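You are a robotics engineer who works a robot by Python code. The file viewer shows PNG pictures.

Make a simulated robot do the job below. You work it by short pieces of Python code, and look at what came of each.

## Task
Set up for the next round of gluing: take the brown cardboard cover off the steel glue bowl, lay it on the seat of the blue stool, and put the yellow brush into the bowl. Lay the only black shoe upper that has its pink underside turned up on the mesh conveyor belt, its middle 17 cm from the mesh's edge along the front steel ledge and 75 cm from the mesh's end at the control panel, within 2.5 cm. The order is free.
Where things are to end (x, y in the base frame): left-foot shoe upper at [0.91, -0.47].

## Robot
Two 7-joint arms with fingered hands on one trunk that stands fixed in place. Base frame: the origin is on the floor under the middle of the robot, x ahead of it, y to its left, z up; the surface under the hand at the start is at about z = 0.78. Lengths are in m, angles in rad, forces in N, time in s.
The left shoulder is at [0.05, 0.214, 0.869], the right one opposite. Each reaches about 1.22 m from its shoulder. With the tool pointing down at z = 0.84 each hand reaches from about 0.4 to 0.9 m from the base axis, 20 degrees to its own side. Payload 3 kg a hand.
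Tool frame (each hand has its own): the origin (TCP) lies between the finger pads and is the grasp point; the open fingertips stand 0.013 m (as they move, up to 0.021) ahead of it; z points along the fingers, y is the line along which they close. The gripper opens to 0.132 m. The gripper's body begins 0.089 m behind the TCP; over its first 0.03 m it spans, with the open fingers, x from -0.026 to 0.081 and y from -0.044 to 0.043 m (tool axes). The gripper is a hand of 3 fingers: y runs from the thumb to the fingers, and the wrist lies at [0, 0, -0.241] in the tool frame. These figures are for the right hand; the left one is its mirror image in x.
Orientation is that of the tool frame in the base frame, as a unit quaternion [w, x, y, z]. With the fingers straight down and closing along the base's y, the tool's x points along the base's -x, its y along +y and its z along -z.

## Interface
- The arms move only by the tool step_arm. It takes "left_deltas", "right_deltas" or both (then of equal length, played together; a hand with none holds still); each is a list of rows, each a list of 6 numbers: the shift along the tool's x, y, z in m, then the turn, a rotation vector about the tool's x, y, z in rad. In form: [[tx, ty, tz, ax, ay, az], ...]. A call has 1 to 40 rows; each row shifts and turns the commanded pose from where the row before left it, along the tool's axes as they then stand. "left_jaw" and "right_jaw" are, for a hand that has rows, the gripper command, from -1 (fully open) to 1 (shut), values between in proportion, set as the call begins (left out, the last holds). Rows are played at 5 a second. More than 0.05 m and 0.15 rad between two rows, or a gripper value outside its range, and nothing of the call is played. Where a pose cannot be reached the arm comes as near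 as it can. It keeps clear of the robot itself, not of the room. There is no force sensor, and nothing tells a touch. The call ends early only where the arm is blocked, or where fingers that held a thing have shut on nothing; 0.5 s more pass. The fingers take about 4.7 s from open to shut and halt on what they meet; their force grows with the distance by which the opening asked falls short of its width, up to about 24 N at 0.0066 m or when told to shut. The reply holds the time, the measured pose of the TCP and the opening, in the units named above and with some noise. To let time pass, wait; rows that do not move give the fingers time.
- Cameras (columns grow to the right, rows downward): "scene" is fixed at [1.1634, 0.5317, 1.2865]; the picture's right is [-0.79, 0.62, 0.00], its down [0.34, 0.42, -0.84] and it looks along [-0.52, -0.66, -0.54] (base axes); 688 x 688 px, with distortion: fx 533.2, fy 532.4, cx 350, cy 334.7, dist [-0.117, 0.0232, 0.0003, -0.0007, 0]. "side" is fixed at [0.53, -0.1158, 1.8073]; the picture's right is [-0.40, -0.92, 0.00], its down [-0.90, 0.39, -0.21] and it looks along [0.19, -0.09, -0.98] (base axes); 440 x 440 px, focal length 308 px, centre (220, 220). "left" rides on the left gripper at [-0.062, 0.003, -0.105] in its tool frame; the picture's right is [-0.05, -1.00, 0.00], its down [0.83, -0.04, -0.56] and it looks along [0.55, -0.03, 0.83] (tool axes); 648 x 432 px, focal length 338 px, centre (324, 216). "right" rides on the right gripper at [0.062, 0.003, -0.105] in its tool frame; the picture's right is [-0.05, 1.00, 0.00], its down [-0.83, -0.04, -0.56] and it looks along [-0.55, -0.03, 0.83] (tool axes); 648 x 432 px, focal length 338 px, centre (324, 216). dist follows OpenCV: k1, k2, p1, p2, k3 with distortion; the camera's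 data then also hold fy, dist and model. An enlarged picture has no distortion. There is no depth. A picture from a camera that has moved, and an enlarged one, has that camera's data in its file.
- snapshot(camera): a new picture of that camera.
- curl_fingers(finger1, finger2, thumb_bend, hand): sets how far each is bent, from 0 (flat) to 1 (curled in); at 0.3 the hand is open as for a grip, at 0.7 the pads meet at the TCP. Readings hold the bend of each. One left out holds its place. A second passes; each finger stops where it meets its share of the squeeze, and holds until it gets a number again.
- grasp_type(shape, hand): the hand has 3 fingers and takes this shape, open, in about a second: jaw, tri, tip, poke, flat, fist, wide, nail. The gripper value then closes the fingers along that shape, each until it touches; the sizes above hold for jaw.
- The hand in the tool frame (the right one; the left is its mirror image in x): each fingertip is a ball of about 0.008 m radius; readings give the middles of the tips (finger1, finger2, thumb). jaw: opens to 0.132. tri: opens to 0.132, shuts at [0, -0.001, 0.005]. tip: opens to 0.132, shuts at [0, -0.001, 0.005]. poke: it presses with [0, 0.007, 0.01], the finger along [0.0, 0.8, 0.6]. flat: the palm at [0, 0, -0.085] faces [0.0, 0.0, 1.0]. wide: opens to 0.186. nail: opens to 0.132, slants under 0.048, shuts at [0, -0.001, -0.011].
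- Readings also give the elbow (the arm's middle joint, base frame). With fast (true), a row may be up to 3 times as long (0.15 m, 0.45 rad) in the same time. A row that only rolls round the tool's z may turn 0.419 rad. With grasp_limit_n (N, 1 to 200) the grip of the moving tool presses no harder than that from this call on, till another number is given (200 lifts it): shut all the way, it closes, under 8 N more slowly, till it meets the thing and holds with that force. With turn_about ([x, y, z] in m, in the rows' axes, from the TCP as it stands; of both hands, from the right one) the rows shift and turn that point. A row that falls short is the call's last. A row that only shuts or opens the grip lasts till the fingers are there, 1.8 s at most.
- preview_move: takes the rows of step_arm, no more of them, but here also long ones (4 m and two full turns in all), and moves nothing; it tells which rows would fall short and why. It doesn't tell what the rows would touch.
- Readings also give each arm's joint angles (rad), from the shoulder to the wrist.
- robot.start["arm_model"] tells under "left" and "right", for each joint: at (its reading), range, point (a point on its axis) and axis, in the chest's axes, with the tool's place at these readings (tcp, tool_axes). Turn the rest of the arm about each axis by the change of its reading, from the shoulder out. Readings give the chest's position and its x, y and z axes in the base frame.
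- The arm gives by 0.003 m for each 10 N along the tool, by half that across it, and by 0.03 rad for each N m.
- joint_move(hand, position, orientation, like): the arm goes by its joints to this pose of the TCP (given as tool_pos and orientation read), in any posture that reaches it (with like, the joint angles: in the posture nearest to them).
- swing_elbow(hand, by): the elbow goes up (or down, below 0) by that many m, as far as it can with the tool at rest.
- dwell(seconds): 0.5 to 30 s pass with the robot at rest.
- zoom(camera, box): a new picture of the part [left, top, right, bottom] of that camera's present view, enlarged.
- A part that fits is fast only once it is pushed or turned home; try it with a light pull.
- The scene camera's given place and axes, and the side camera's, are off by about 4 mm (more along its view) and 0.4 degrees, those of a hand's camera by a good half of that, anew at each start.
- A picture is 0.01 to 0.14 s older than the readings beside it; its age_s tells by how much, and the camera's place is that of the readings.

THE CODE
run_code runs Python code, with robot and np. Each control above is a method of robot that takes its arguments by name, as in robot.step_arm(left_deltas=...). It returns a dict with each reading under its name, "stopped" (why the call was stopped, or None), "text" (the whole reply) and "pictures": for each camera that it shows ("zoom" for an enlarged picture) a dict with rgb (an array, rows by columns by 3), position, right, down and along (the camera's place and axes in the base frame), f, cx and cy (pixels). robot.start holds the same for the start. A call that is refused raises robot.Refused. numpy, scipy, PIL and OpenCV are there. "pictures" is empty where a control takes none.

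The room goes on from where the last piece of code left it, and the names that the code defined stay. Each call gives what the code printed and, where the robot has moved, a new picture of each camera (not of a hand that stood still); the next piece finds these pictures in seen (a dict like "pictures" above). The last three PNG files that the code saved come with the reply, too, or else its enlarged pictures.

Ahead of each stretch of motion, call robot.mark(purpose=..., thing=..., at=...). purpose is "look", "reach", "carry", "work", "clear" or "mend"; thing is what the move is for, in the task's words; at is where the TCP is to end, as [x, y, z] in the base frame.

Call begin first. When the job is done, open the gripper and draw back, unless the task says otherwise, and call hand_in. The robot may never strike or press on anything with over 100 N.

Request:
begin()

```text
The code runs in /workdir/runs/start0.
time_s: 0.0
left_tool_pos: [0.6269, 0.0645, 1.0623]
left_orientation: [0.0, 0.122, 0.993, 0.0]
left_gripper_width: 0.132
left_shape: jaw
left_bend: [0.3, 0.3, 0.3]
left_fingertips: [[-0.0123, 0.074, 0.0054], [0.0118, 0.0738, 0.0052], [-0.0004, -0.075, 0.0036]]
left_joint angles: [-0.284, 0.182, 0.021, 0.255, -0.037, 0.527, 1.588]
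left_elbow: [0.391, 0.1256, 1.403]
right_tool_pos: [0.6386, -0.3916, 1.06]
right_orientation: [0.0, 0.121, 0.993, 0.0]
right_gripper_width: 0.1322
right_shape: jaw
right_bend: [0.3, 0.3, 0.3]
right_fingertips: [[0.0115, 0.0731, 0.0053], [-0.0118, 0.0741, 0.0046], [-0.0007, -0.0748, 0.0044]]
right_joint angles: [0.349, 0.199, -0.038, 0.23, 0.063, 0.539, -1.63]
right_elbow: [0.402, -0.3162, 1.3941]
chest position: [0.0008, 0.0003, 0.9544]
chest axes: [[1.0, 0.0, 0.0], [0.0, 1.0, 0.0], [0.0, 0.0, 1.0]]
at 0 s; pictures: scene, right, left, side
```

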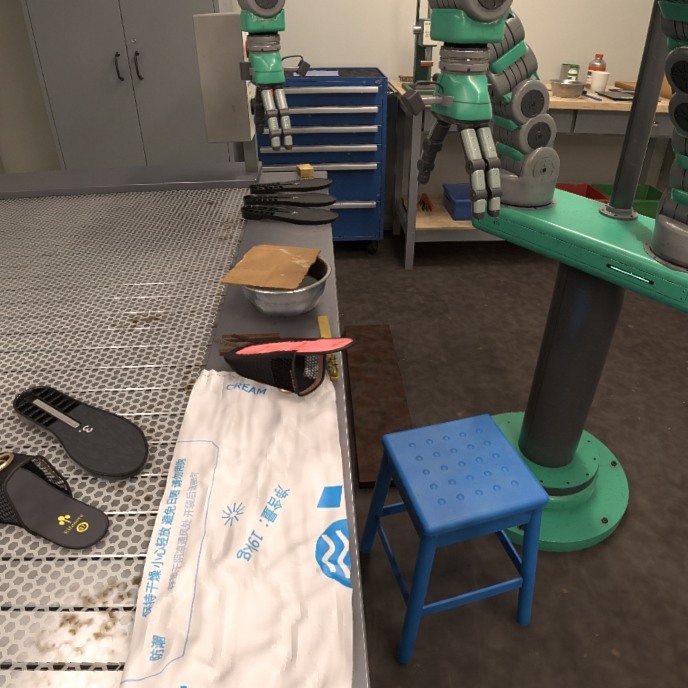

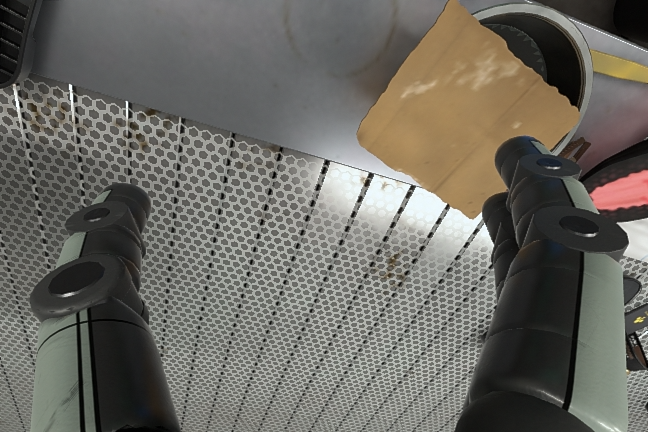

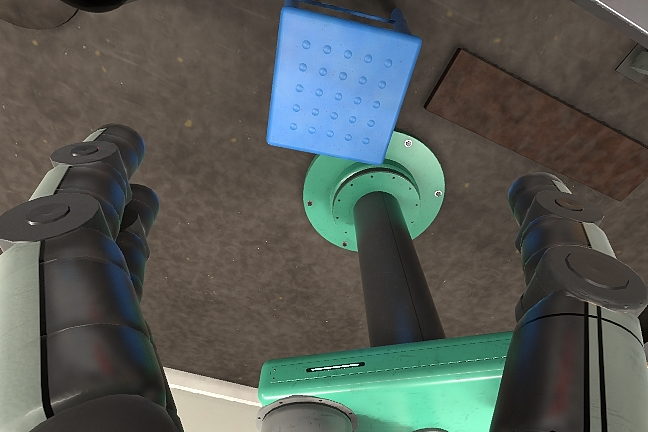

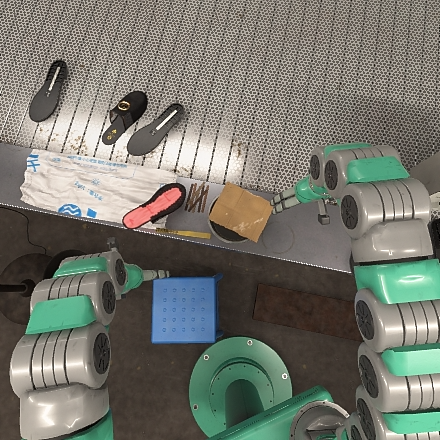

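```python
import json
print({k:(v if k!='pictures' else None) for k,v in robot.start.items()})
for k,p in robot.start['pictures'].items():
    print(k,{a:b for a,b in p.items() if a!='rgb'})
z1=robot.zoom(camera='side',box=[110,160,290,270])
z2=robot.zoom(camera='scene',box=[200,230,380,410])
z3=robot.zoom(camera='side',box=[130,250,250,370])
print({a:b for a,b in z1['pictures']['zoom'].items() if a!='rgb'}, z1['pictures']['zoom']['rgb'].shape)
```

```text
{'stopped': None, 'text': 'time_s: 0.0\nleft_tool_pos: [0.6269, 0.0645, 1.0623]\nleft_orientation: [0.0, 0.122, 0.993, 0.0]\nleft_gripper_width: 0.132\nleft_shape: jaw\nleft_bend: [0.3, 0.3, 0.3]\nleft_fingertips: [[-0.0123, 0.074, 0.0054], [0.0118, 0.0738, 0.0052], [-0.0004, -0.075, 0.0036]]\nleft_joint angles: [-0.284, 0.182, 0.021, 0.255, -0.037, 0.527, 1.588]\nleft_elbow: [0.391, 0.1256, 1.403]\nright_tool_pos: [0.6386, -0.3916, 1.06]\nright_orientation: [0.0, 0.121, 0.993, 0.0]\nright_gripper_width: 0.1322\nright_shape: jaw\nright_bend: [0.3, 0.3, 0.3]\nright_fingertips: [[0.0115, 0.0731, 0.0053], [-0.0118, 0.0741, 0.0046], [-0.0007, -0.0748, 0.0044]]\nright_joint angles: [0.349, 0.199, -0.038, 0.23, 0.063, 0.539, -1.63]\nright_elbow: [0.402, -0.3162, 1.3941]\nchest position: [0.0008, 0.0003, 0.9544]\nchest axes: [[1.0, 0.0, 0.0], [0.0, 1.0, 0.0], [0.0, 0.0, 1.0]]', 'time_s': 0.0, 'left_tool_pos': [0.6269, 0.0645, 1.0623], 'left_orientation': [0.0, 0.122, 0.993, 0.0], 'left_gripper_width': 0.132, 'left_shape': 'jaw', 'left_bend': [0.3, 0.3, 0.3], 'left_fingertips': [[-0.0123, 0.074, 0.0054], [0.0118, 0.0738, 0.0052], [-0.0004, -0.075, 0.0036]], 'left_joint angles': [-0.284, 0.182, 0.021, 0.255, -0.037, 0.527, 1.588], 'left_elbow': [0.391, 0.1256, 1.403], 'right_tool_pos': [0.6386, -0.3916, 1.06], 'right_orientation':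 [0.0, 0.121, 0.993, 0.0], 'right_gripper_width': 0.1322, 'right_shape': 'jaw', 'right_bend': [0.3, 0.3, 0.3], 'right_fingertips': [[0.0115, 0.0731, 0.0053], [-0.0118, 0.0741, 0.0046], [-0.0007, -0.0748, 0.0044]], 'right_joint angles': [0.349, 0.199, -0.038, 0.23, 0.063, 0.539, -1.63], 'right_elbow': [0.402, -0.3162, 1.3941], 'chest position': [0.0008, 0.0003, 0.9544], 'chest axes': [[1.0, 0.0, 0.0], [0.0, 1.0, 0.0], [0.0, 0.0, 1.0]], 'pictures': None, 'arm_model': {'left': {'at': [-0.28466, 0.18064, 0.02147, 0.25412, -0.03665, 0.52744, 1.5886], 'range': [[-2.46091, 2.46091], [-0.41888, 0.64577], [-0.62832, 0.62832], [-0.29671, 0.64577], [-2.86234, 2.86234], [-0.68068, 0.68068], [-3.00197, 3.00197]], 'point': [[0.05, 0.2138, -0.085], [0.0888, 0.2024, 0.1454], [0.1642, 0.182, 0.2752], [0.3901, 0.128, 0.4504], [0.4633, 0.1083, 0.4513], [0.6269, 0.0644, 0.3492], [0.627, 0.0644, 0.2892]], 'axis': [[0.0, 0.0, 1.0], [0.8425, 2.8793, 0.0], [-1.6443, 0.4811, 1.0319], [1.0375, 3.8603, -0.1466], [-0.9658, 0.2591, -0.0115], [0.7774, 2.8975, 0.0], [0.0, 0.0, 1.0]], 'slides': [False, False, False, False, False, False, False], 'tcp': [0.627, 0.0644, 0.1079], 'tool_axes': [[-0.9703, 0.242, 0.0], [0.242, 0.9703, 0.0], [0.0, 0.0, -1.0]]}, 'right': {'at': [0.34976, 0.19932, -0.0377, 0.23056, 0.06231, 0.54, -1.63049], 'range': [[-2.46091, 2.46091], [-0.41888, 0.64577], [-0.62832, 0.62832], [-0.29671, 0.64577], [-2.86234, 2.86234], [-0.68068, 0.68068], [-3.00197, 3.00197]], 'point': [[0.05, -0.2137, -0.085], [0.0917, -0.229, 0.1441], [0.1728, -0.2555, 0.2692], [0.4025, -0.3172, 0.4405], [0.4747, -0.3399, 0.4442], [0.638, -0.3912, 0.3467], [0.638, -0.3912, 0.2867]], 'axis': [[0.0, 0.0, -1.0], [1.0282, 2.8183, 0.0], [1.5526, -0.5665, -1.1263], [1.2077, 3.8052, -0.249], [0.9529, -0.2992, 0.049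], [0.8988, 2.8622, 0.0001], [-0.0001, 0.0, -1.0]], 'slides': [False, False, False, False, False, False, False], 'tcp': [0.638, -0.3911, 0.1053], 'tool_axes': [[-0.9703, 0.2421, 0.0001], [0.2421, 0.9703, 0.0], [-0.0001, 0.0, -1.0]]}}}
scene {'position': array([1.1634, 0.5317, 1.2865]), 'right': array([-0.7851,  0.6194,  0.    ]), 'down': array([ 0.3351,  0.4247, -0.841 ]), 'along': array([-0.5209, -0.6603, -0.541 ]), 'f': 533.2, 'cx': 350.0, 'cy': 334.7, 'fy': 532.4, 'dist': array([-0.117 ,  0.0232,  0.0003, -0.0007,  0.    ]), 'model': 'radial', 'age_s': 0.104}
right {'position': array([ 0.5785, -0.3743,  1.1647]), 'right': array([ 0.2929,  0.9562, -0.    ]), 'down': array([ 0.7951, -0.2435,  0.5555]), 'along': array([ 0.5311, -0.1627, -0.8316]), 'f': 338.2, 'cx': 324.0, 'cy': 216.0, 'age_s': 0.038}
left {'position': array([0.6892, 0.0534, 1.1661]), 'right': array([-1.897e-01, -9.818e-01,  4.000e-04]), 'down': array([-0.8165,  0.158 ,  0.5553]), 'along': array([-0.5453,  0.105 , -0.8316]), 'f': 338.2, 'cx': 324.0, 'cy': 216.0, 'age_s': 0.046}
side {'position': array([ 0.53  , -0.1158,  1.8073]), 'right': array([-0.3999, -0.9165,  0.    ]), 'down': array([-0.8956,  0.3908, -0.2126]), 'along': array([ 0.1949, -0.085 , -0.9771]), 'f': 308.0, 'cx': 220.0, 'cy': 220.0, 'age_s': 0.072}
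{'position': array([ 0.53  , -0.1158,  1.8073]), 'right': array([-0.3999, -0.9165,  0.    ]), 'down': array([-0.8956,  0.3908, -0.2126]), 'along': array([ 0.1949, -0.085 , -0.9771]), 'f': 752.8, 'cx': 268.9, 'cy': 232.2, 'age_s': 0.072} (440, 440, 3)
at 0 s; pictures: 002_zoom.png, 003_zoom.png, 004_zoom.png
```

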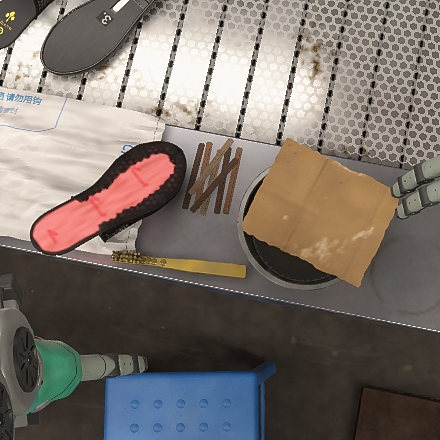

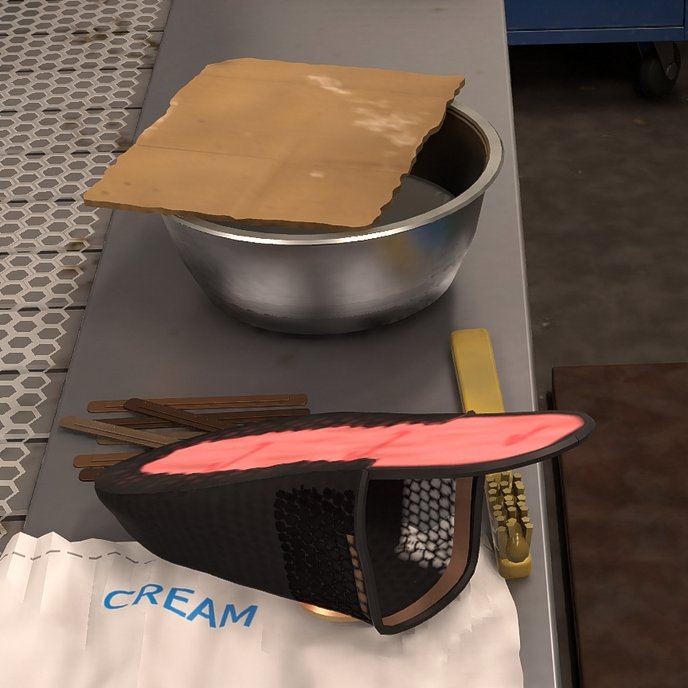

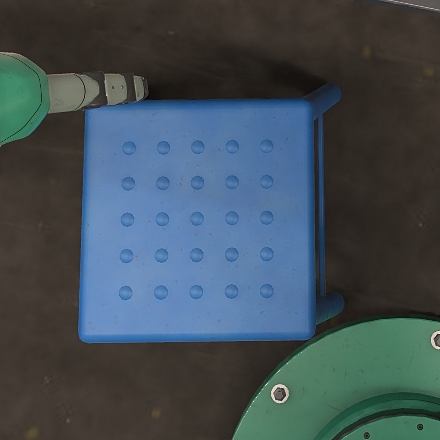

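```python
import cv2
from PIL import Image, ImageDraw
from scipy.spatial.transform import Rotation as Rot
np.set_printoptions(precision=4,suppress=True,linewidth=150)
def ray(p,u,v):
    if 'dist' in p and p['dist'] is not None:
        K=np.array([[p['f'],0,p['cx']],[0,p.get('fy',p['f']),p['cy']],[0,0,1]])
        xy=cv2.undistortPoints(np.array([[[u,v]]],float),K,np.array(p['dist'],float))[0,0]
    else:
        xy=[(u-p['cx'])/p['f'],(v-p['cy'])/p.get('fy',p['f'])]
    d=np.array(p['right'])*xy[0]+np.array(p['down'])*xy[1]+np.array(p['along'])
    return np.array(p['position']),d/np.linalg.norm(d)
def onz(p,u,v,z):
    o,d=ray(p,u,v); return o+d*(z-o[2])/d[2]
def tri(*obs):
    A=np.zeros((3,3));b=np.zeros(3);rs=[]
    for p,u,v in obs:
        o,d=ray(p,u,v);M=np.eye(3)-np.outer(d,d);A+=M;b+=M@o;rs.append((o,M))
    X=np.linalg.solve(A,b)
    return X,[round(float(np.linalg.norm(M@(X-o))),4) for o,M in rs]
def proj(p,X):
    d=np.array(X)-np.array(p['position'])
    c=np.array([d@np.array(p['right']),d@np.array(p['down']),d@np.array(p['along'])])
    if 'dist' in p and p['dist'] is not None:
        K=np.array([[p['f'],0,p['cx']],[0,p.get('fy',p['f']),p['cy']],[0,0,1]])
        return cv2.projectPoints(c[None],np.zeros(3),np.zeros(3),K,np.array(p['dist'],float))[0][0,0]
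    return np.array([p['cx']+p['f']*c[0]/c[2],p['cy']+p.get('fy',p['f'])*c[1]/c[2]])
def Z(cam,box):
    return robot.zoom(camera=cam,box=box)['pictures']['zoom']
def save(p,name,scale=1,grid=0,pts=None):
    im=Image.fromarray(np.array(p['rgb']).astype(np.uint8))
    if scale!=1: im=im.resize((int(im.width*scale),int(im.height*scale)),Image.LANCZOS)
    d=ImageDraw.Draw(im)
    if grid:
        for u in range(0,p['rgb'].shape[1],grid):
            d.line([(u*scale,0),(u*scale,8)],fill=(255,255,0)); d.text((u*scale+2,8),str(u),fill=(255,255,0))
        for v in range(0,p['rgb'].shape[0],grid):
            d.line([(0,v*scale),(8,v*scale)],fill=(255,255,0)); d.text((10,v*scale),str(v),fill=(255,255,0))
    if pts is not None:
        for X in pts:
            u,v=proj(p,X)*scale
            d.ellipse([u-2,v-2,u+2,v+2],outline=(0,255,0))
    im.save(name)
S0=robot.start['pictures']
A1=z1['pictures']['zoom'];A2=z2['pictures']['zoom'];A3=z3['pictures']['zoom']
B1=Z('side',[200,170,280,250])
B2=Z('scene',[215,220,340,345])
B3=Z('right',[340,0,648,230])
```

```text
at 0 s; pictures: 005_zoom.png, 006_zoom.png, 007_zoom.png
```

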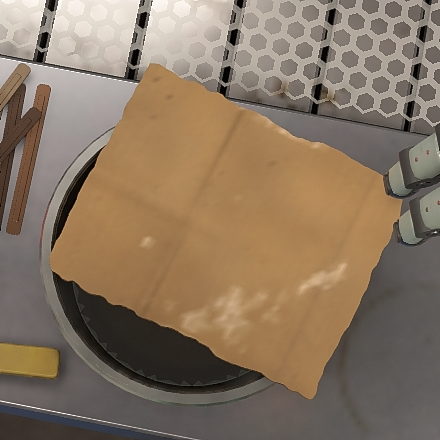

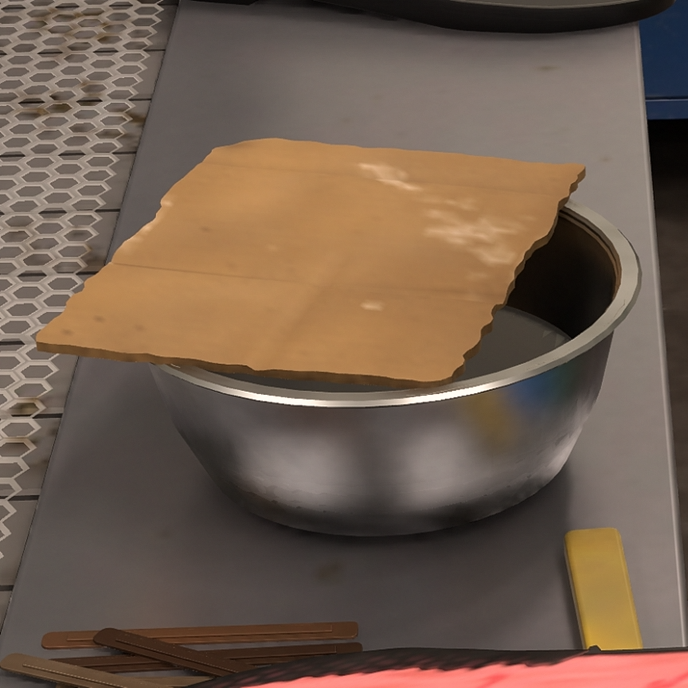

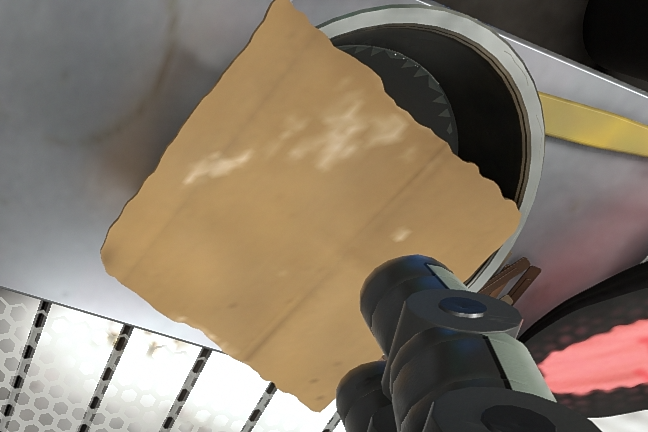

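```python
print('c1',tri((B1,153,63),(B2,37,341),(B3,318,411)))
print('c2',tri((B1,51,268),(B2,453,378),(B3,519,208)))
print('c3',tri((B1,312,399),(B2,585,166),(B3,280,-5)))
print('c4',tri((B1,403,195),(B2,255,139),(B3,101,255)))
print('spot',tri((B1,147,242),(B2,372,305),(B3,401,235)))
print('brush end',tri((B1,59,349),(B2,567,532)),tri((B1,57,378),(B2,618,529)))
print('stick',tri((B1,44,85),(B2,43,638)),tri((B1,14,234),(B2,357,628)))
sc=S0['scene'];L0=S0['left']
print('stool',tri((A3,85,101),(sc,425,534),(L0,282,6)),tri((A3,313,99),(sc,382,436),(L0,422,39)),tri((A3,314,338),(sc,489,414),(L0,384,165)),tri((A3,79,342),(sc,550,499),(L0,267,144)))
C1=Z('side',[148,200,218,270])
C2=Z('scene',[295,310,375,390])
C3=Z('side',[115,165,195,245])
```

```text
c1 (array([ 0.8248, -0.2753,  0.8565]), [0.0031, 0.0044, 0.0046])
c2 (array([ 0.7337, -0.1715,  0.8539]), [0.0044, 0.0064, 0.0058])
c3 (array([ 0.6071, -0.2765,  0.8568]), [0.0023, 0.0067, 0.0071])
c4 (array([ 0.6911, -0.3728,  0.8606]), [0.0034, 0.0088, 0.0068])
spot (array([ 0.7274, -0.2285,  0.8567]), [0.003, 0.0057, 0.0063])
brush end (array([ 0.6997, -0.1551,  0.7948]), [0.0032, 0.0032]) (array([ 0.6842, -0.1472,  0.7939]), [0.003, 0.003])
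stick (array([ 0.8607, -0.2142,  0.7874]), [0.0022, 0.0022]) (array([ 0.779 , -0.1588,  0.7866]), [0.0027, 0.0027])
stool (array([0.6795, 0.1337, 0.456 ]), [0.0027, 0.0049, 0.0026]) (array([ 0.5756, -0.1106,  0.4601]), [0.0038, 0.0074, 0.0048]) (array([ 0.3318, -0.0109,  0.4592]), [0.0017, 0.0095, 0.009]) (array([0.4332, 0.2344, 0.4578]), [0.0019, 0.0063, 0.0048])
at 0 s; pictures: 008_zoom.png, 009_zoom.png, 010_zoom.png
```

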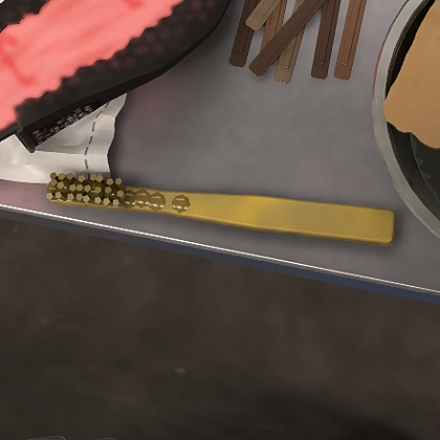

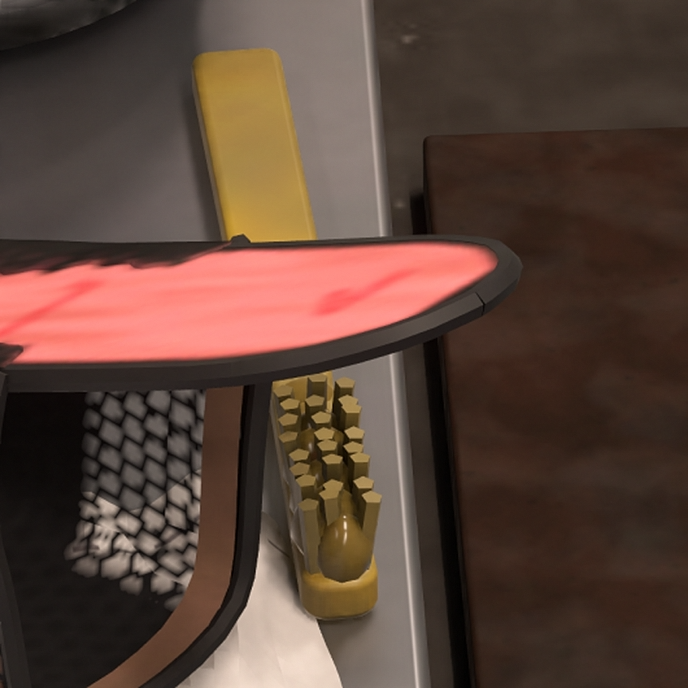

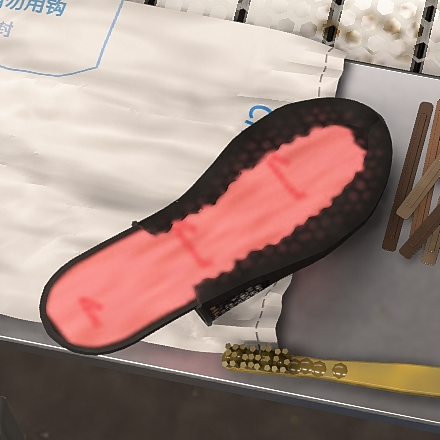

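```python
D1=Z('scene',[375,390,555,570])
D2=Z('left',[225,0,480,170])
D3=Z('side',[145,270,225,350])
```

```text
at 0 s; pictures: 011_zoom.png, 012_zoom.png, 013_zoom.png
```

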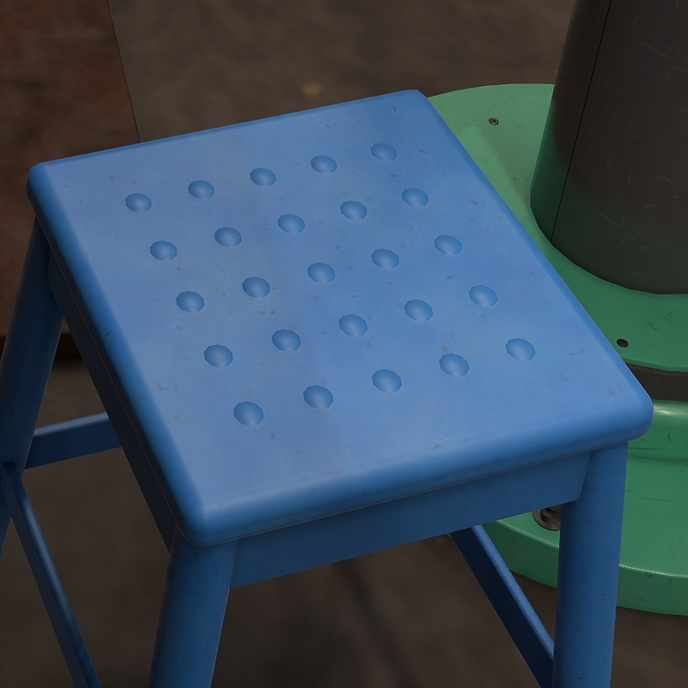

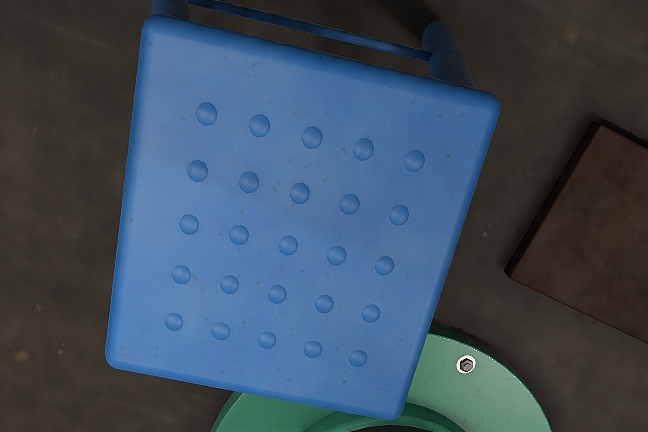

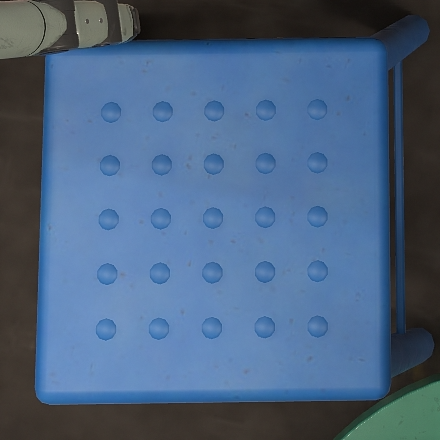

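```python
def Rq(q): return Rot.from_quat([q[1],q[2],q[3],q[0]]).as_matrix()
def tips(r,h):
    return np.array(r[h+'_tool_pos'])+np.array(r[h+'_fingertips'])@Rq(r[h+'_orientation']).T
st=robot.start
TL=tips(st,'left');TR=tips(st,'right');print(TL,TR)
E1=Z('scene',[400,110,520,230]);save(E1,'e1.png',pts=TL)
E2=Z('scene',[235,70,325,160]);save(E2,'e2.png',pts=TR)
E3=Z('side',[115,240,185,310]);E4=Z('side',[260,170,330,240])
save(E3,'e3.png',pts=TL);save(E4,'e4.png',pts=TR)
im=Image.new('RGB',(880,440));im.paste(Image.open('e3.png'),(0,0));im.paste(Image.open('e4.png'),(440,0))
import os;os.remove('e3.png');os.remove('e4.png');im.save('e34.png')
```

```text
[[ 0.6567  0.1333  1.0569]
 [ 0.6333  0.139   1.0571]
 [ 0.6091 -0.0084  1.0587]] [[ 0.645  -0.3179  1.0547]
 [ 0.6678 -0.3225  1.0554]
 [ 0.6213 -0.4644  1.0556]]
at 0 s; pictures: e1.png, e2.png, e34.png
```

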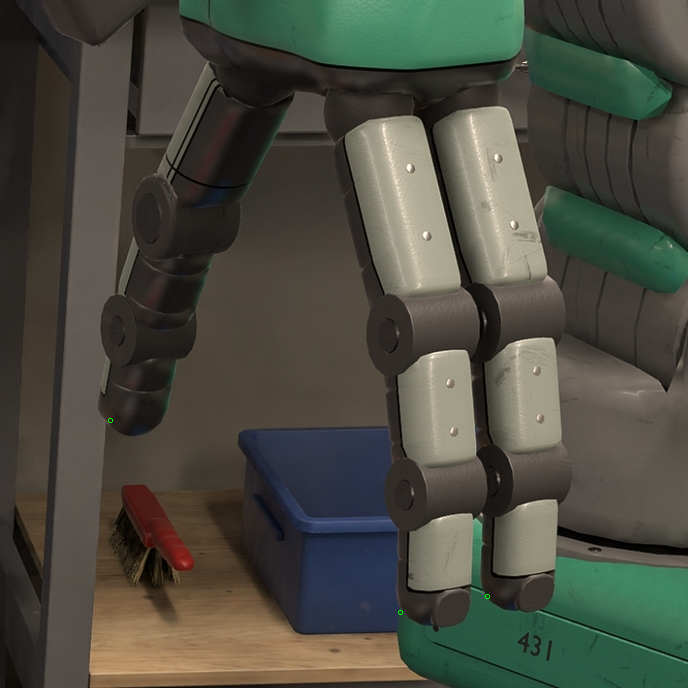

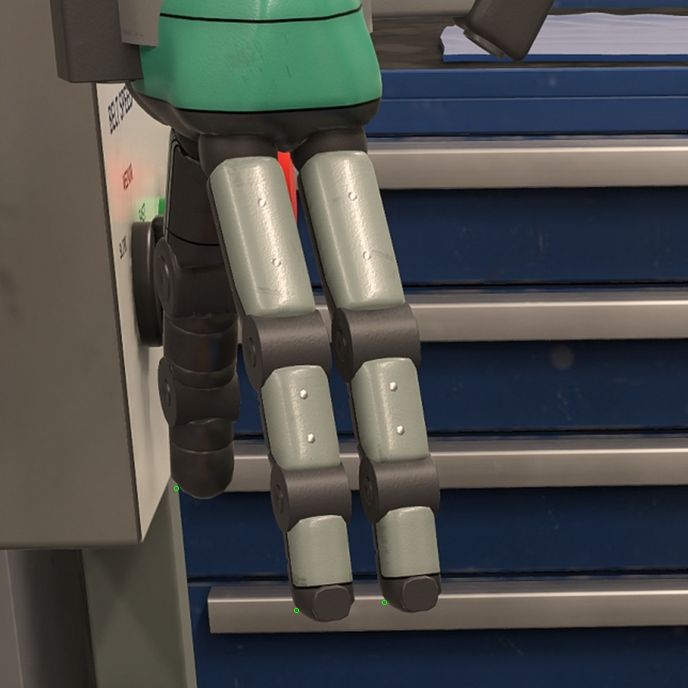

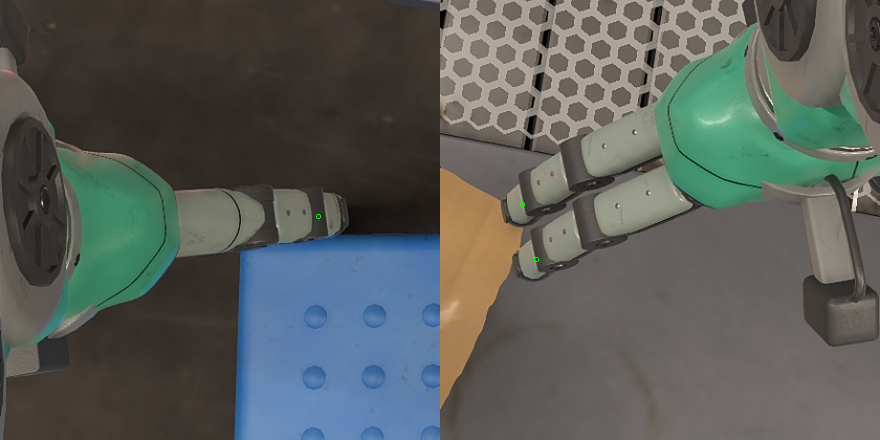

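```python
from scipy.optimize import least_squares
def corr(p,x):
    # x: 3 shift + 3 rot in the camera's own axes
    Rm=np.array([p['right'],p['down'],p['along']]).T
    q=dict(p);q['position']=np.array(p['position'])+Rm@x[:3]
    R2=Rm@Rot.from_rotvec(x[3:]).as_matrix()
    q['right'],q['down'],q['along']=R2.T
    return q
CAMS=['scene','side','left','right']
known=[(TL[0],'scene',E1,432,592),(TL[1],'scene',E1,518,577),(TL[2],'scene',E1,132,402),
(TR[1],'scene',E2,321,590),(TR[0],'scene',E2,409,582),(TR[2],'scene',E2,202,469),
(TL[2],'side',E3,328,214),(TR[1],'side',E4,82,207),(TR[0],'side',E4,94,260)]
free={
'd_tl':([('side',D3,110,112),('left',D2,206,113),('scene',D1,248,412)],.0007),
'd_tr':([('side',D3,317,109),('left',D2,414,160),('scene',D1,138,202)],.0007),
'd_bl':([('side',D3,106,329),('left',D2,174,322),('scene',D1,520,349)],.0007),
'd_br':([('side',D3,317,326),('left',D2,358,358),('scene',D1,383,151)],.0007),
'd_c':([('side',D3,213,217),('left',D2,288,245),('scene',D1,321,272)],.0007),
'c1':([('side',B1,153,63),('scene',B2,37,341),('right',B3,318,411)],.001),
'c2':([('side',B1,51,268),('scene',B2,453,378),('right',B3,519,208)],.002),
'c3':([('side',B1,312,399),('scene',B2,585,166),('right',B3,280,-5)],.0015),
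'spot':([('side',B1,147,242),('scene',B2,372,305),('right',B3,401,235)],.0006),
'be1':([('side',B1,59,349),('scene',B2,567,532)],.001),
'be2':([('side',B1,57,378),('scene',B2,618,529)],.001),
'st1':([('side',B1,44,85),('scene',B2,43,638)],.001),
'st2':([('side',B1,14,234),('scene',B2,357,628)],.001),
}
def bundle():
    names=list(free)
    X0=[tri(*[(p,u,v) for c,p,u,v in free[n][0]])[0] for n in names]
    def res(x):
        cx={c:x[6*i:6*i+6] for i,c in enumerate(CAMS)}
        r=[]
        for c in CAMS:
            s=1 if c in('scene','side') else .55
            r+=list(cx[c][:3]/(np.array([.003,.003,.005])*s))+list(cx[c][3:]/(.005*s))
        def e(X,c,p,u,v,s):
            o,d=ray(corr(p,cx[c]),u,v);return list(np.cross(d,X-o)/s)
        for X,c,p,u,v in known: r+=e(X,c,p,u,v,.0012)
        for i,n in enumerate(names):
            X=x[24+3*i:27+3*i]
            for c,p,u,v in free[n][0]: r+=e(X,c,p,u,v,free[n][1])
        return np.array(r)
    s=least_squares(res,np.r_[np.zeros(24),np.ravel(X0)],x_scale=.003)
    CX={c:s.x[6*i:6*i+6] for i,c in enumerate(CAMS)}
    return CX,s
CX,s=bundle();print(CX,s.cost)
def K(c,p): return corr(p,CX[c])
for n in free: print(n,tri(*[(K(c,p),u,v) for c,p,u,v in free[n][0]]))
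for X,c,p,u,v in known: print(c,proj(K(c,p),X)-[u,v])
F1=Z('scene',[215,290,360,435])
F2=Z('right',[528,130,648,250])
F3=Z('scene',[130,120,350,340])
```

```text
{'scene': array([-0.0029,  0.0012,  0.0012, -0.0037, -0.0047,  0.0015]), 'side': array([-0.0022,  0.001 , -0.005 ,  0.0018,  0.002 , -0.0015]), 'left': array([-0.0008,  0.0006,  0.0007, -0.0011, -0.0021,  0.001 ]), 'right': array([ 0.002 , -0.0009, -0.0047,  0.0012,  0.0025,  0.0005])} 11.497092080740332
d_tl (array([0.6111, 0.1043, 0.4607]), [0.0001, 0.0001, 0.0])
d_tr (array([ 0.5492, -0.0438,  0.4597]), [0.0003, 0.0004, 0.0002])
d_bl (array([0.4626, 0.1657, 0.4592]), [0.0003, 0.0004, 0.0001])
d_br (array([0.4013, 0.0179, 0.46  ]), [0.0004, 0.0002, 0.0003])
d_c (array([0.5061, 0.0609, 0.4598]), [0.0003, 0.0, 0.0002])
c1 (array([ 0.8291, -0.2737,  0.8537]), [0.0004, 0.0003, 0.0002])
c2 (array([ 0.7367, -0.1695,  0.8521]), [0.0021, 0.0007, 0.0019])
c3 (array([ 0.6091, -0.2759,  0.8534]), [0.0003, 0.0002, 0.0005])
spot (array([ 0.7306, -0.2268,  0.8541]), [0.0004, 0.0001, 0.0004])
be1 (array([ 0.7037, -0.1574,  0.7892]), [0.0003, 0.0003])
be2 (array([ 0.6881, -0.1495,  0.7882]), [0.0001, 0.0001])
st1 (array([ 0.8659, -0.2163,  0.7827]), [0.0001, 0.0001])
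st2 (array([ 0.7836, -0.1608,  0.7815]), [0.0, 0.0])
scene [-3.2135  0.9179]
scene [-1.9037 -0.6668]
scene [ 2.5652 -0.4451]
scene [ 2.0905 -0.4177]
scene [1.4162 0.0673]
scene [-0.49   -0.4014]
side [-6.1611  0.5398]
side [-0.4015 -0.5991]
side [1.4908 1.4634]
at 0 s; pictures: 018_zoom.png, 019_zoom.png, 020_zoom.png
```

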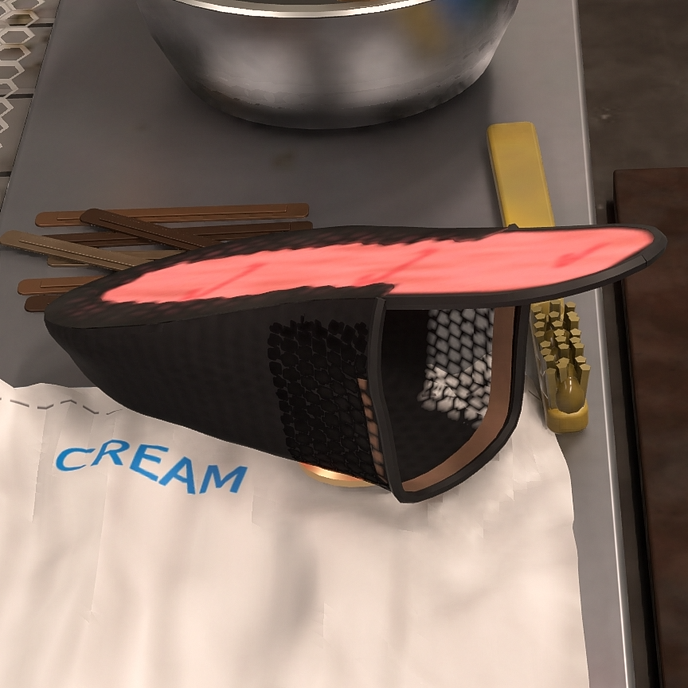

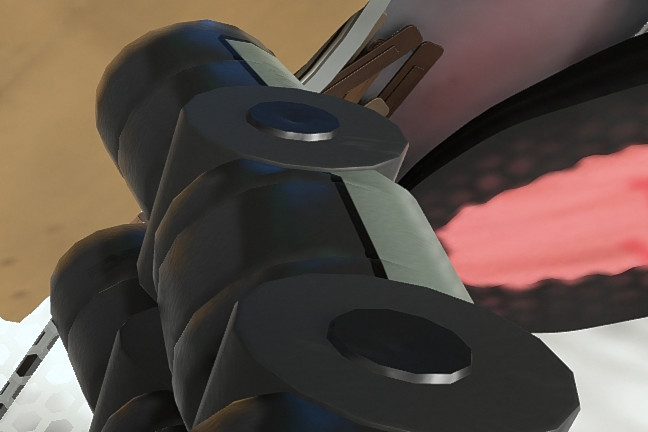

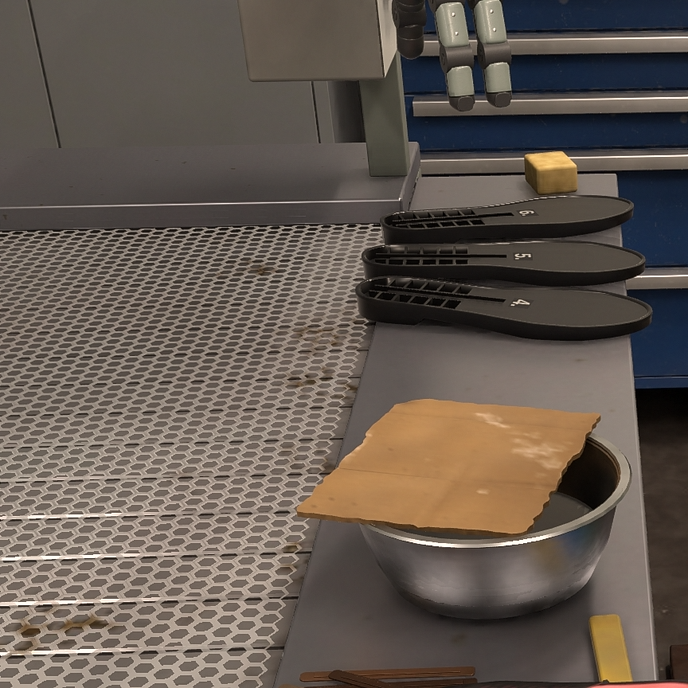

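```python
kC1,kC3,kB1,kA1=[K('side',p) for p in (C1,C3,B1,A1)]
kC2,kF1,kB2,kF3,kA2=[K('scene',p) for p in (C2,F1,B2,F3,A2)]
kB3=K('right',B3);kR0=K('right',S0['right']);kF2=K('right',F2)
print('j1',tri((kC3,135,222),(kF1,385,297)))
print('j2',tri((kC3,197,290),(kF1,514,227)))
print('heelmark',tri((kC3,84,299),(kF1,562,260)))
print('toemark',tri((kC3,302,194),(kF1,258,267)))
print('midmark',tri((kC3,207,264),(kF1,436,252)))
print('pink toe',tri((kC3,350,130),(kF1,102,296),(kF2,443,240)))
print('toe',tri((kC3,362,104),(kF1,45,318)))
print('heel',tri((kC3,58,344),(kF1,668,240)))
print('brush head end',[onz(kC2,u,v,.787) for u,v in[(305,600),(376,592)]],[onz(kC1,u,v,.787) for u,v in[(47,190),(120,195),(180,203),(240,211),(300,217),(394,226),(394,210),(392,243),(240,196),(240,226)]])
print('drop',tri((kC2,345,550),(kC1,56,190)))
# rim
def circ(P):
    P=np.array(P);A=np.c_[2*P[:,:2],np.ones(len(P))];s=np.linalg.lstsq(A,(P[:,:2]**2).sum(1),rcond=None)[0];return s[:2],np.sqrt(s[2]+s[0]**2+s[1]**2)
for z in (.846,.85,.854):
    print(z,circ([onz(kB1,u,v,z) for u,v in[(110,128),(60,180),(40,250),(60,326),(120,385),(190,404),(270,388)]]),
      circ([onz(kB2,u,v,z) for u,v in[(160,369),(230,394),(330,402),(440,395),(560,358),(625,310),(641,272),(620,230),(572,200)]]),
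      circ([onz(kB3,u,v,z) for u,v in[(320,25),(400,5),(470,19),(520,62),(545,130),(535,200),(500,262)]]))
print('mesh edge',[onz(kR0,u,v,.78) for u,v in[(40,78),(200,121),(355,166)]],[onz(kF3,u,v,.78) for u,v in[(375,325),(345,440),(277,680)]],[onz(kA1,u,v,.78) for u,v in[(168,125),(280,146),(390,167)]])
print('mesh end',[onz(kF3,u,v,.78) for u,v in[(5,230),(200,227),(378,224)]])
print('ledge front',[onz(kF3,u,v,.78) for u,v in[(617,175),(635,380),(657,660)]],[onz(kA1,u,v,.78) for u,v in[(5,247),(220,290),(435,332)]])
print('card',[onz(kB1,u,v,.854) for u,v in[(153,63),(51,268),(312,399),(403,198)]],onz(kB3,101,255,.854))
```

```text
j1 (array([0.8608, 0.0173, 0.8726]), [0.0011, 0.0011])
j2 (array([0.8081, 0.0015, 0.8676]), [0.0044, 0.0044])
heelmark (array([0.8246, 0.0559, 0.8906]), [0.0004, 0.0004])
toemark (array([ 0.8522, -0.0751,  0.8302]), [0.001, 0.001])
midmark (array([ 0.8253, -0.0102,  0.8589]), [0.0012, 0.0012])
pink toe (array([ 0.8838, -0.1171,  0.8073]), [0.0032, 0.0042, 0.0071])
toe (array([ 0.9026, -0.1308,  0.8009]), [0.0003, 0.0003])
heel (array([0.8034, 0.0763, 0.8992]), [0.0009, 0.0009])
brush head end [array([0.7945, 0.0051, 0.787 ]), array([0.7832, 0.011 , 0.787 ])] [array([0.7889, 0.0093, 0.787 ]), array([ 0.7707, -0.0257,  0.787 ]), array([ 0.7538, -0.0537,  0.787 ]), array([ 0.7369, -0.0816,  0.787 ]), array([ 0.7211, -0.1098,  0.787 ]), array([ 0.6965, -0.1542,  0.787 ]), array([ 0.7045, -0.1576,  0.787 ]), array([ 0.6884, -0.1496,  0.787 ]), array([ 0.7445, -0.0847,  0.787 ]), array([ 0.7294, -0.0785,  0.787 ])]
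drop (array([0.7852, 0.0043, 0.7933]), [0.0002, 0.0002])
0.846 (array([ 0.7157, -0.2512]), np.float64(0.09063868939309433)) (array([ 0.7105, -0.2596]), np.float64(0.0912918916778657)) (array([ 0.7165, -0.2482]), np.float64(0.09033453754670612))
0.85 (array([ 0.7149, -0.2506]), np.float64(0.09026335504343609)) (array([ 0.7146, -0.2524]), np.float64(0.09045982523473327)) (array([ 0.7148, -0.2498]), np.float64(0.0892128504214402))
0.854 (array([ 0.7141, -0.25  ]), np.float64(0.08988802069377308)) (array([ 0.7188, -0.2452]), np.float64(0.08962775879159408)) (array([ 0.713 , -0.2513]), np.float64(0.08809116329617765))
mesh edge [array([ 0.5616, -0.6875,  0.78  ]), array([ 0.6545, -0.5449,  0.78  ]), array([ 0.7627, -0.3868,  0.78  ])] [array([ 0.5572, -0.6907,  0.78  ]), array([ 0.6907, -0.4938,  0.78  ]), array([ 0.8772, -0.2243,  0.78  ])] [array([ 0.9398, -0.135 ,  0.78  ]), array([ 0.846 , -0.2709,  0.78  ]), array([ 0.7544, -0.4026,  0.78  ])]
mesh end [array([ 0.7208, -1.1619,  0.78  ]), array([ 0.5621, -1.0469,  0.78  ]), array([ 0.4157, -0.9419,  0.78  ])]
ledge front [array([ 0.1219, -0.9314,  0.78  ]), array([ 0.4531, -0.4507,  0.78  ]), array([ 0.6928, -0.1053,  0.78  ])] [array([0.8633, 0.1408, 0.78  ]), array([ 0.6878, -0.1111,  0.78  ]), array([ 0.5177, -0.3578,  0.78  ])]
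card [array([ 0.8293, -0.274 ,  0.854 ]), array([ 0.7384, -0.1692,  0.854 ]), array([ 0.6087, -0.2756,  0.854 ]), array([ 0.695 , -0.3746,  0.854 ])] [ 0.6967 -0.3744  0.854 ]
at 0 s; pictures: none, as the robot has not moved
```

```python
G1=Z('scene',[110,280,230,400])
G2=Z('side',[200,140,280,220])
G3=Z('right',[320,160,500,300])
```

```text
at 0 s; pictures: 021_zoom.png, 022_zoom.png, 023_zoom.png
```

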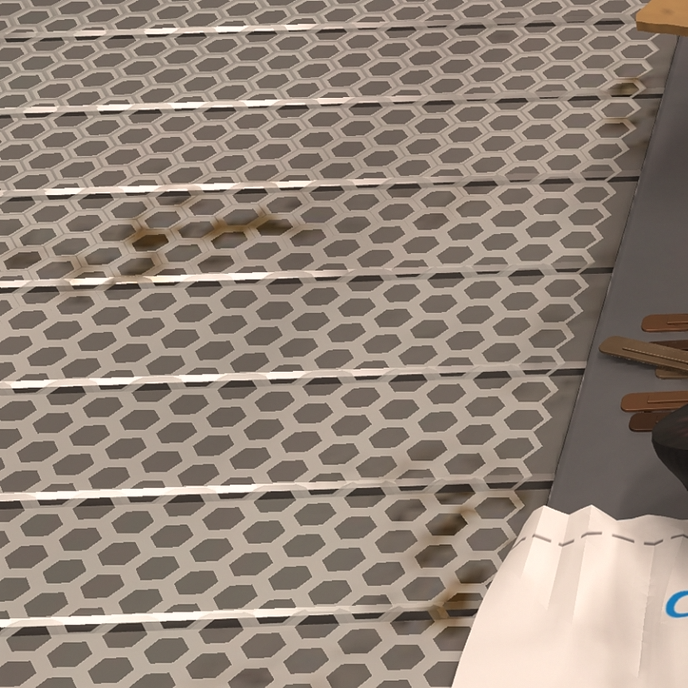

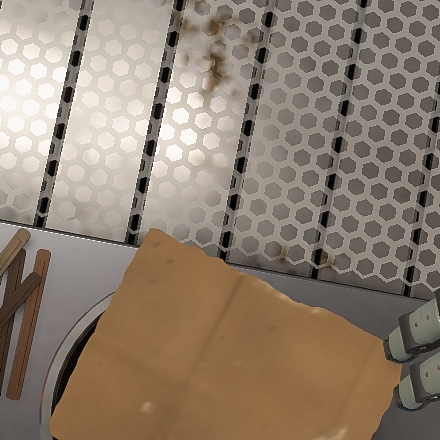

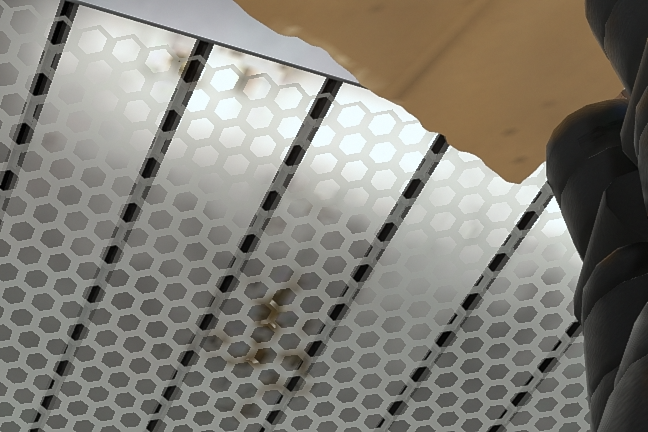

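```python
G4=Z('scene',[170,130,290,250])
G5=Z('scene',[0,0,344,344])
G6=Z('side',[220,60,440,280])
```

```text
at 0 s; pictures: 024_zoom.png, 025_zoom.png, 026_zoom.png
```

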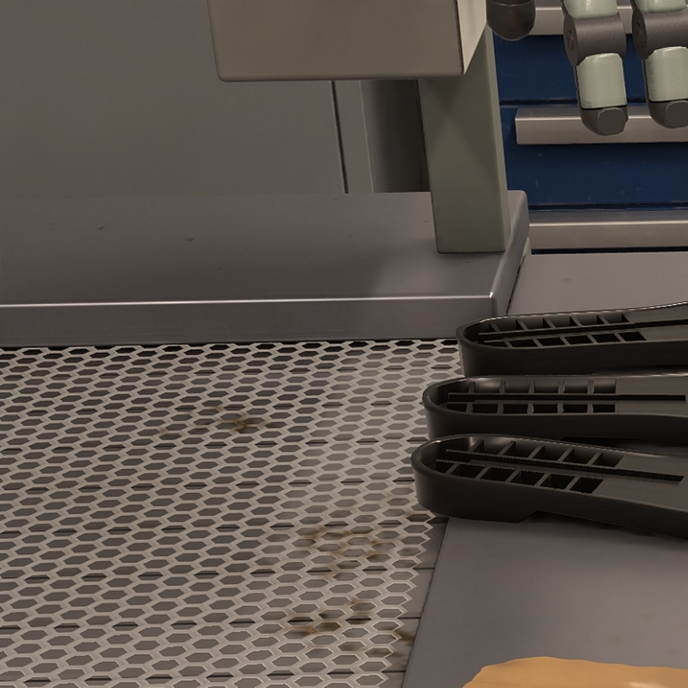

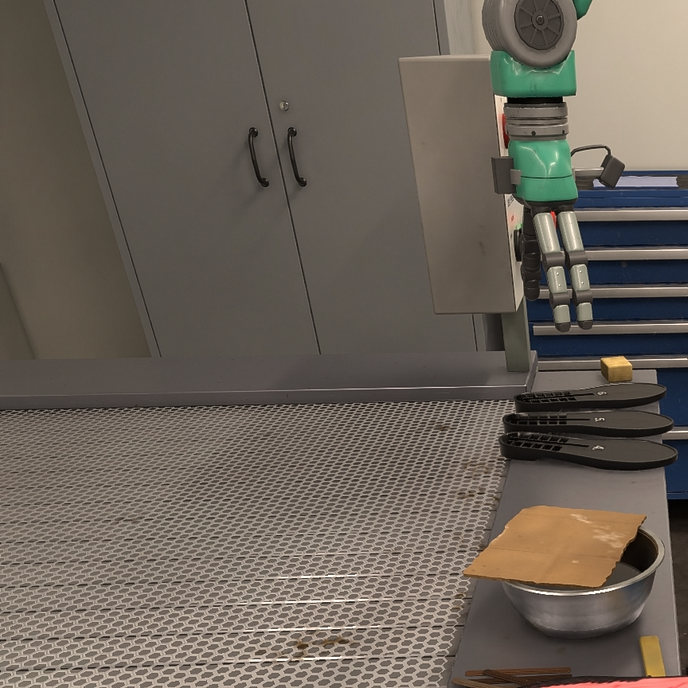

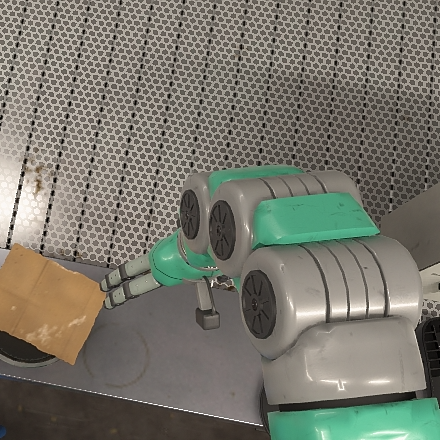

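```python
kG1,kG2,kG3=K('scene',G1),K('side',G2),K('right',G3)
print(tri((kG1,148,239),(kG2,213,24),(kG3,258,357)),tri((kG1,628,88),(kG2,328,262),(kG3,183,63)))
AM=robot.start['arm_model'];CH=np.array(robot.start['chest position'])
def fk(h,q,allp=False):
    m=AM[h];R=np.eye(3);t=np.zeros(3);pts=[]
    for i in range(7):
        p=np.array(m['point'][i]);a=np.array(m['axis'][i])
        pts.append(R@p+t+CH)
        Ri=Rot.from_rotvec(a*(q[i]-m['at'][i])).as_matrix()
        t=R@(p-Ri@p)+t;R=R@Ri
    P=R@np.array(m['tcp'])+t+CH;Rt=R@np.array(m['tool_axes']).T
    return (P,Rt,np.array(pts)) if allp else (P,Rt)
def qR(R):
    x,y,z,w=Rot.from_matrix(R).as_quat();return [w,x,y,z]
def frame(z,y):
    z=np.array(z,float);z/=np.linalg.norm(z);y=np.array(y,float);y-=z*(y@z);y/=np.linalg.norm(y)
    return np.array([np.cross(y,z),y,z]).T
def down(yaw): # yaw: direction of tool y in base, degrees
    a=np.radians(yaw);return frame([0,0,-1],[np.cos(a),np.sin(a),0])
cur={h:(np.array(st[h+'_tool_pos']),Rq(st[h+'_orientation'])) for h in('left','right')}
def rows_to(P0,R0,poses):
    rows=[]
    for P,R in poses:
        rows.append(list(map(float,np.r_[R0.T@(np.array(P)-P0),Rot.from_matrix(R0.T@R).as_rotvec()])));P0,R0=np.array(P),R
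    return rows
def pv(h,poses):
    r=robot.preview_move(**{h+'_deltas':rows_to(*cur[h],poses)});return r['text']
for h in('left','right'):
    print(h,pv(h,[([.717,-.273,.93],down(-41)),([.717,-.273,.855],down(-41)),([.717,-.273,.93],down(-41)),([.5,0,.85],down(-22)),([.506,.06,.47],down(-22))]))
    print(h,pv(h,[([.717,-.273,.93],down(135)),([.717,-.273,.855],down(135)),([.717,-.273,.93],down(135)),([.5,0,.85],down(157)),([.506,.06,.47],down(157))]))
```

```text
(array([ 0.9682, -0.3819,  0.7725]), [0.001, 0.0012, 0.0005]) (array([ 0.7906, -0.3814,  0.7704]), [0.0006, 0.0013, 0.0011])
left left hand would fall short: row 1, 2, 3 (row 1: joint 6 at its end (1 is at the shoulder); short by 0.073 m and 0.401 rad; another posture of the arm reaches the last pose)
left fingertips at the last pose, as now bent (base frame): [[0.57, 0.021, 0.464], [0.579, 0.043, 0.464], [0.437, 0.088, 0.465]]
left left hand would fall short: row 1, 2, 3, 4, 5 (row 1: joint 6 at its end (1 is at the shoulder); short by 0.076 m and 0.192 rad; another posture of the arm reaches the last pose)
left fingertips at the last pose, as now bent (base frame): [[0.443, 0.1, 0.464], [0.433, 0.078, 0.464], [0.575, 0.031, 0.465]]
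right every row is in reach
right fingertips at the last pose, as now bent (base frame): [[0.579, 0.044, 0.464], [0.57, 0.022, 0.464], [0.437, 0.089, 0.465]]
right every row is in reach
right fingertips at the last pose, as now bent (base frame): [[0.434, 0.079, 0.464], [0.443, 0.101, 0.464], [0.575, 0.031, 0.465]]
at 0 s; pictures: scene, side
```

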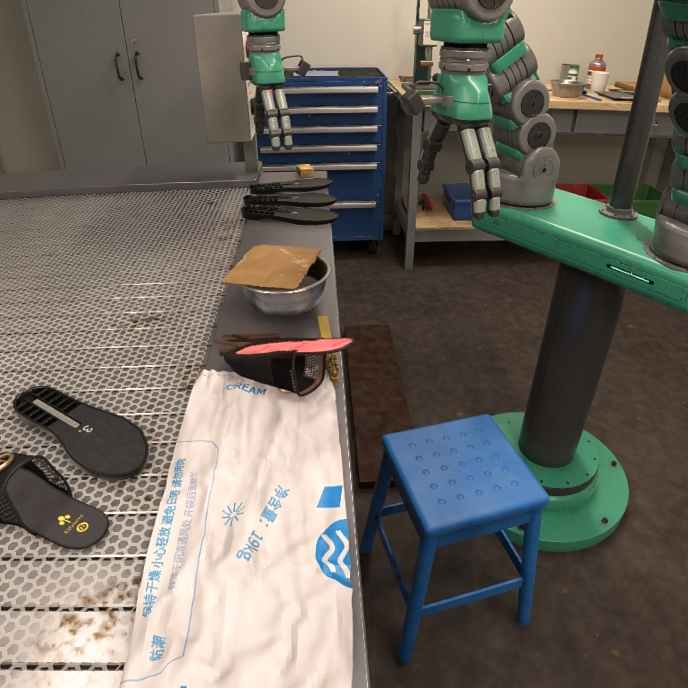

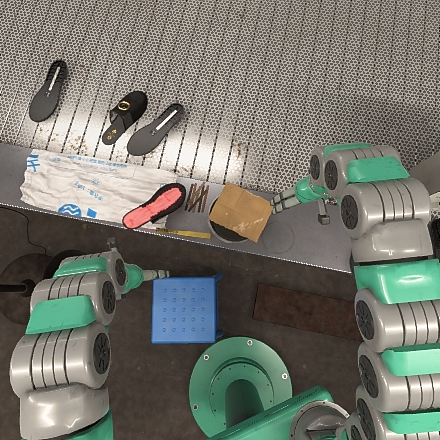

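```python
def rect(p,c,ang,z,half=.12,n=720,name=None,step=.02):
    a=np.radians(ang);ex=np.array([np.cos(a),np.sin(a),0]);ey=np.array([-np.sin(a),np.cos(a),0])
    g=(np.arange(n)-n/2)*2*half/n
    X=np.array([c[0],c[1],z])+g[None,:,None]*ex-g[:,None,None]*ey
    d=X-p['position'];w=d@p['along']
    u=p['cx']+p['f']*(d@p['right'])/w;v=p['cy']+p.get('fy',p['f'])*(d@p['down'])/w
    im=cv2.remap(np.array(p['rgb']).astype(np.uint8),u.astype(np.float32),v.astype(np.float32),cv2.INTER_CUBIC)
    raw=im.copy();I=Image.fromarray(im);D=ImageDraw.Draw(I,'RGBA')
    for t in np.arange(-half,half+1e-6,step):
        k=n/2+t*n/2/half;col=(0,255,255,160 if abs(t)<1e-6 else 60)
        D.line([(k,0),(k,n)],fill=col);D.line([(0,k),(n,k)],fill=col);D.text((k+2,2),'%.0f'%(t*1000),fill=(255,255,0));D.text((2,k+2),'%.0f'%(-t*1000),fill=(255,255,0))
    if name:I.save(name)
    return raw
rect(kB1,(.718,-.273),-51,.854,name='r1.png');rect(kB3,(.718,-.273),-51,.854,name='r2.png')
for x in (.78,.80,.82,.84,.86):
    print(x,pv('right',[([x,-.214,.82],down(0))]).split('\n')[0])
```

```text
0.78 every row is in reach
0.8 every row is in reach
0.82 every row is in reach
0.84 every row is in reach
0.86 right hand would fall short: row 1 (row 1: the arm can't take that pose from this posture; short by 0.008 m and 0.035 rad; no clear posture reaches the last pose from here; it does with the tool turned by [0.192, -0.192, 0.0] rad about the base axes)
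at 0 s; pictures: scene, side, r1.png, r2.png
```

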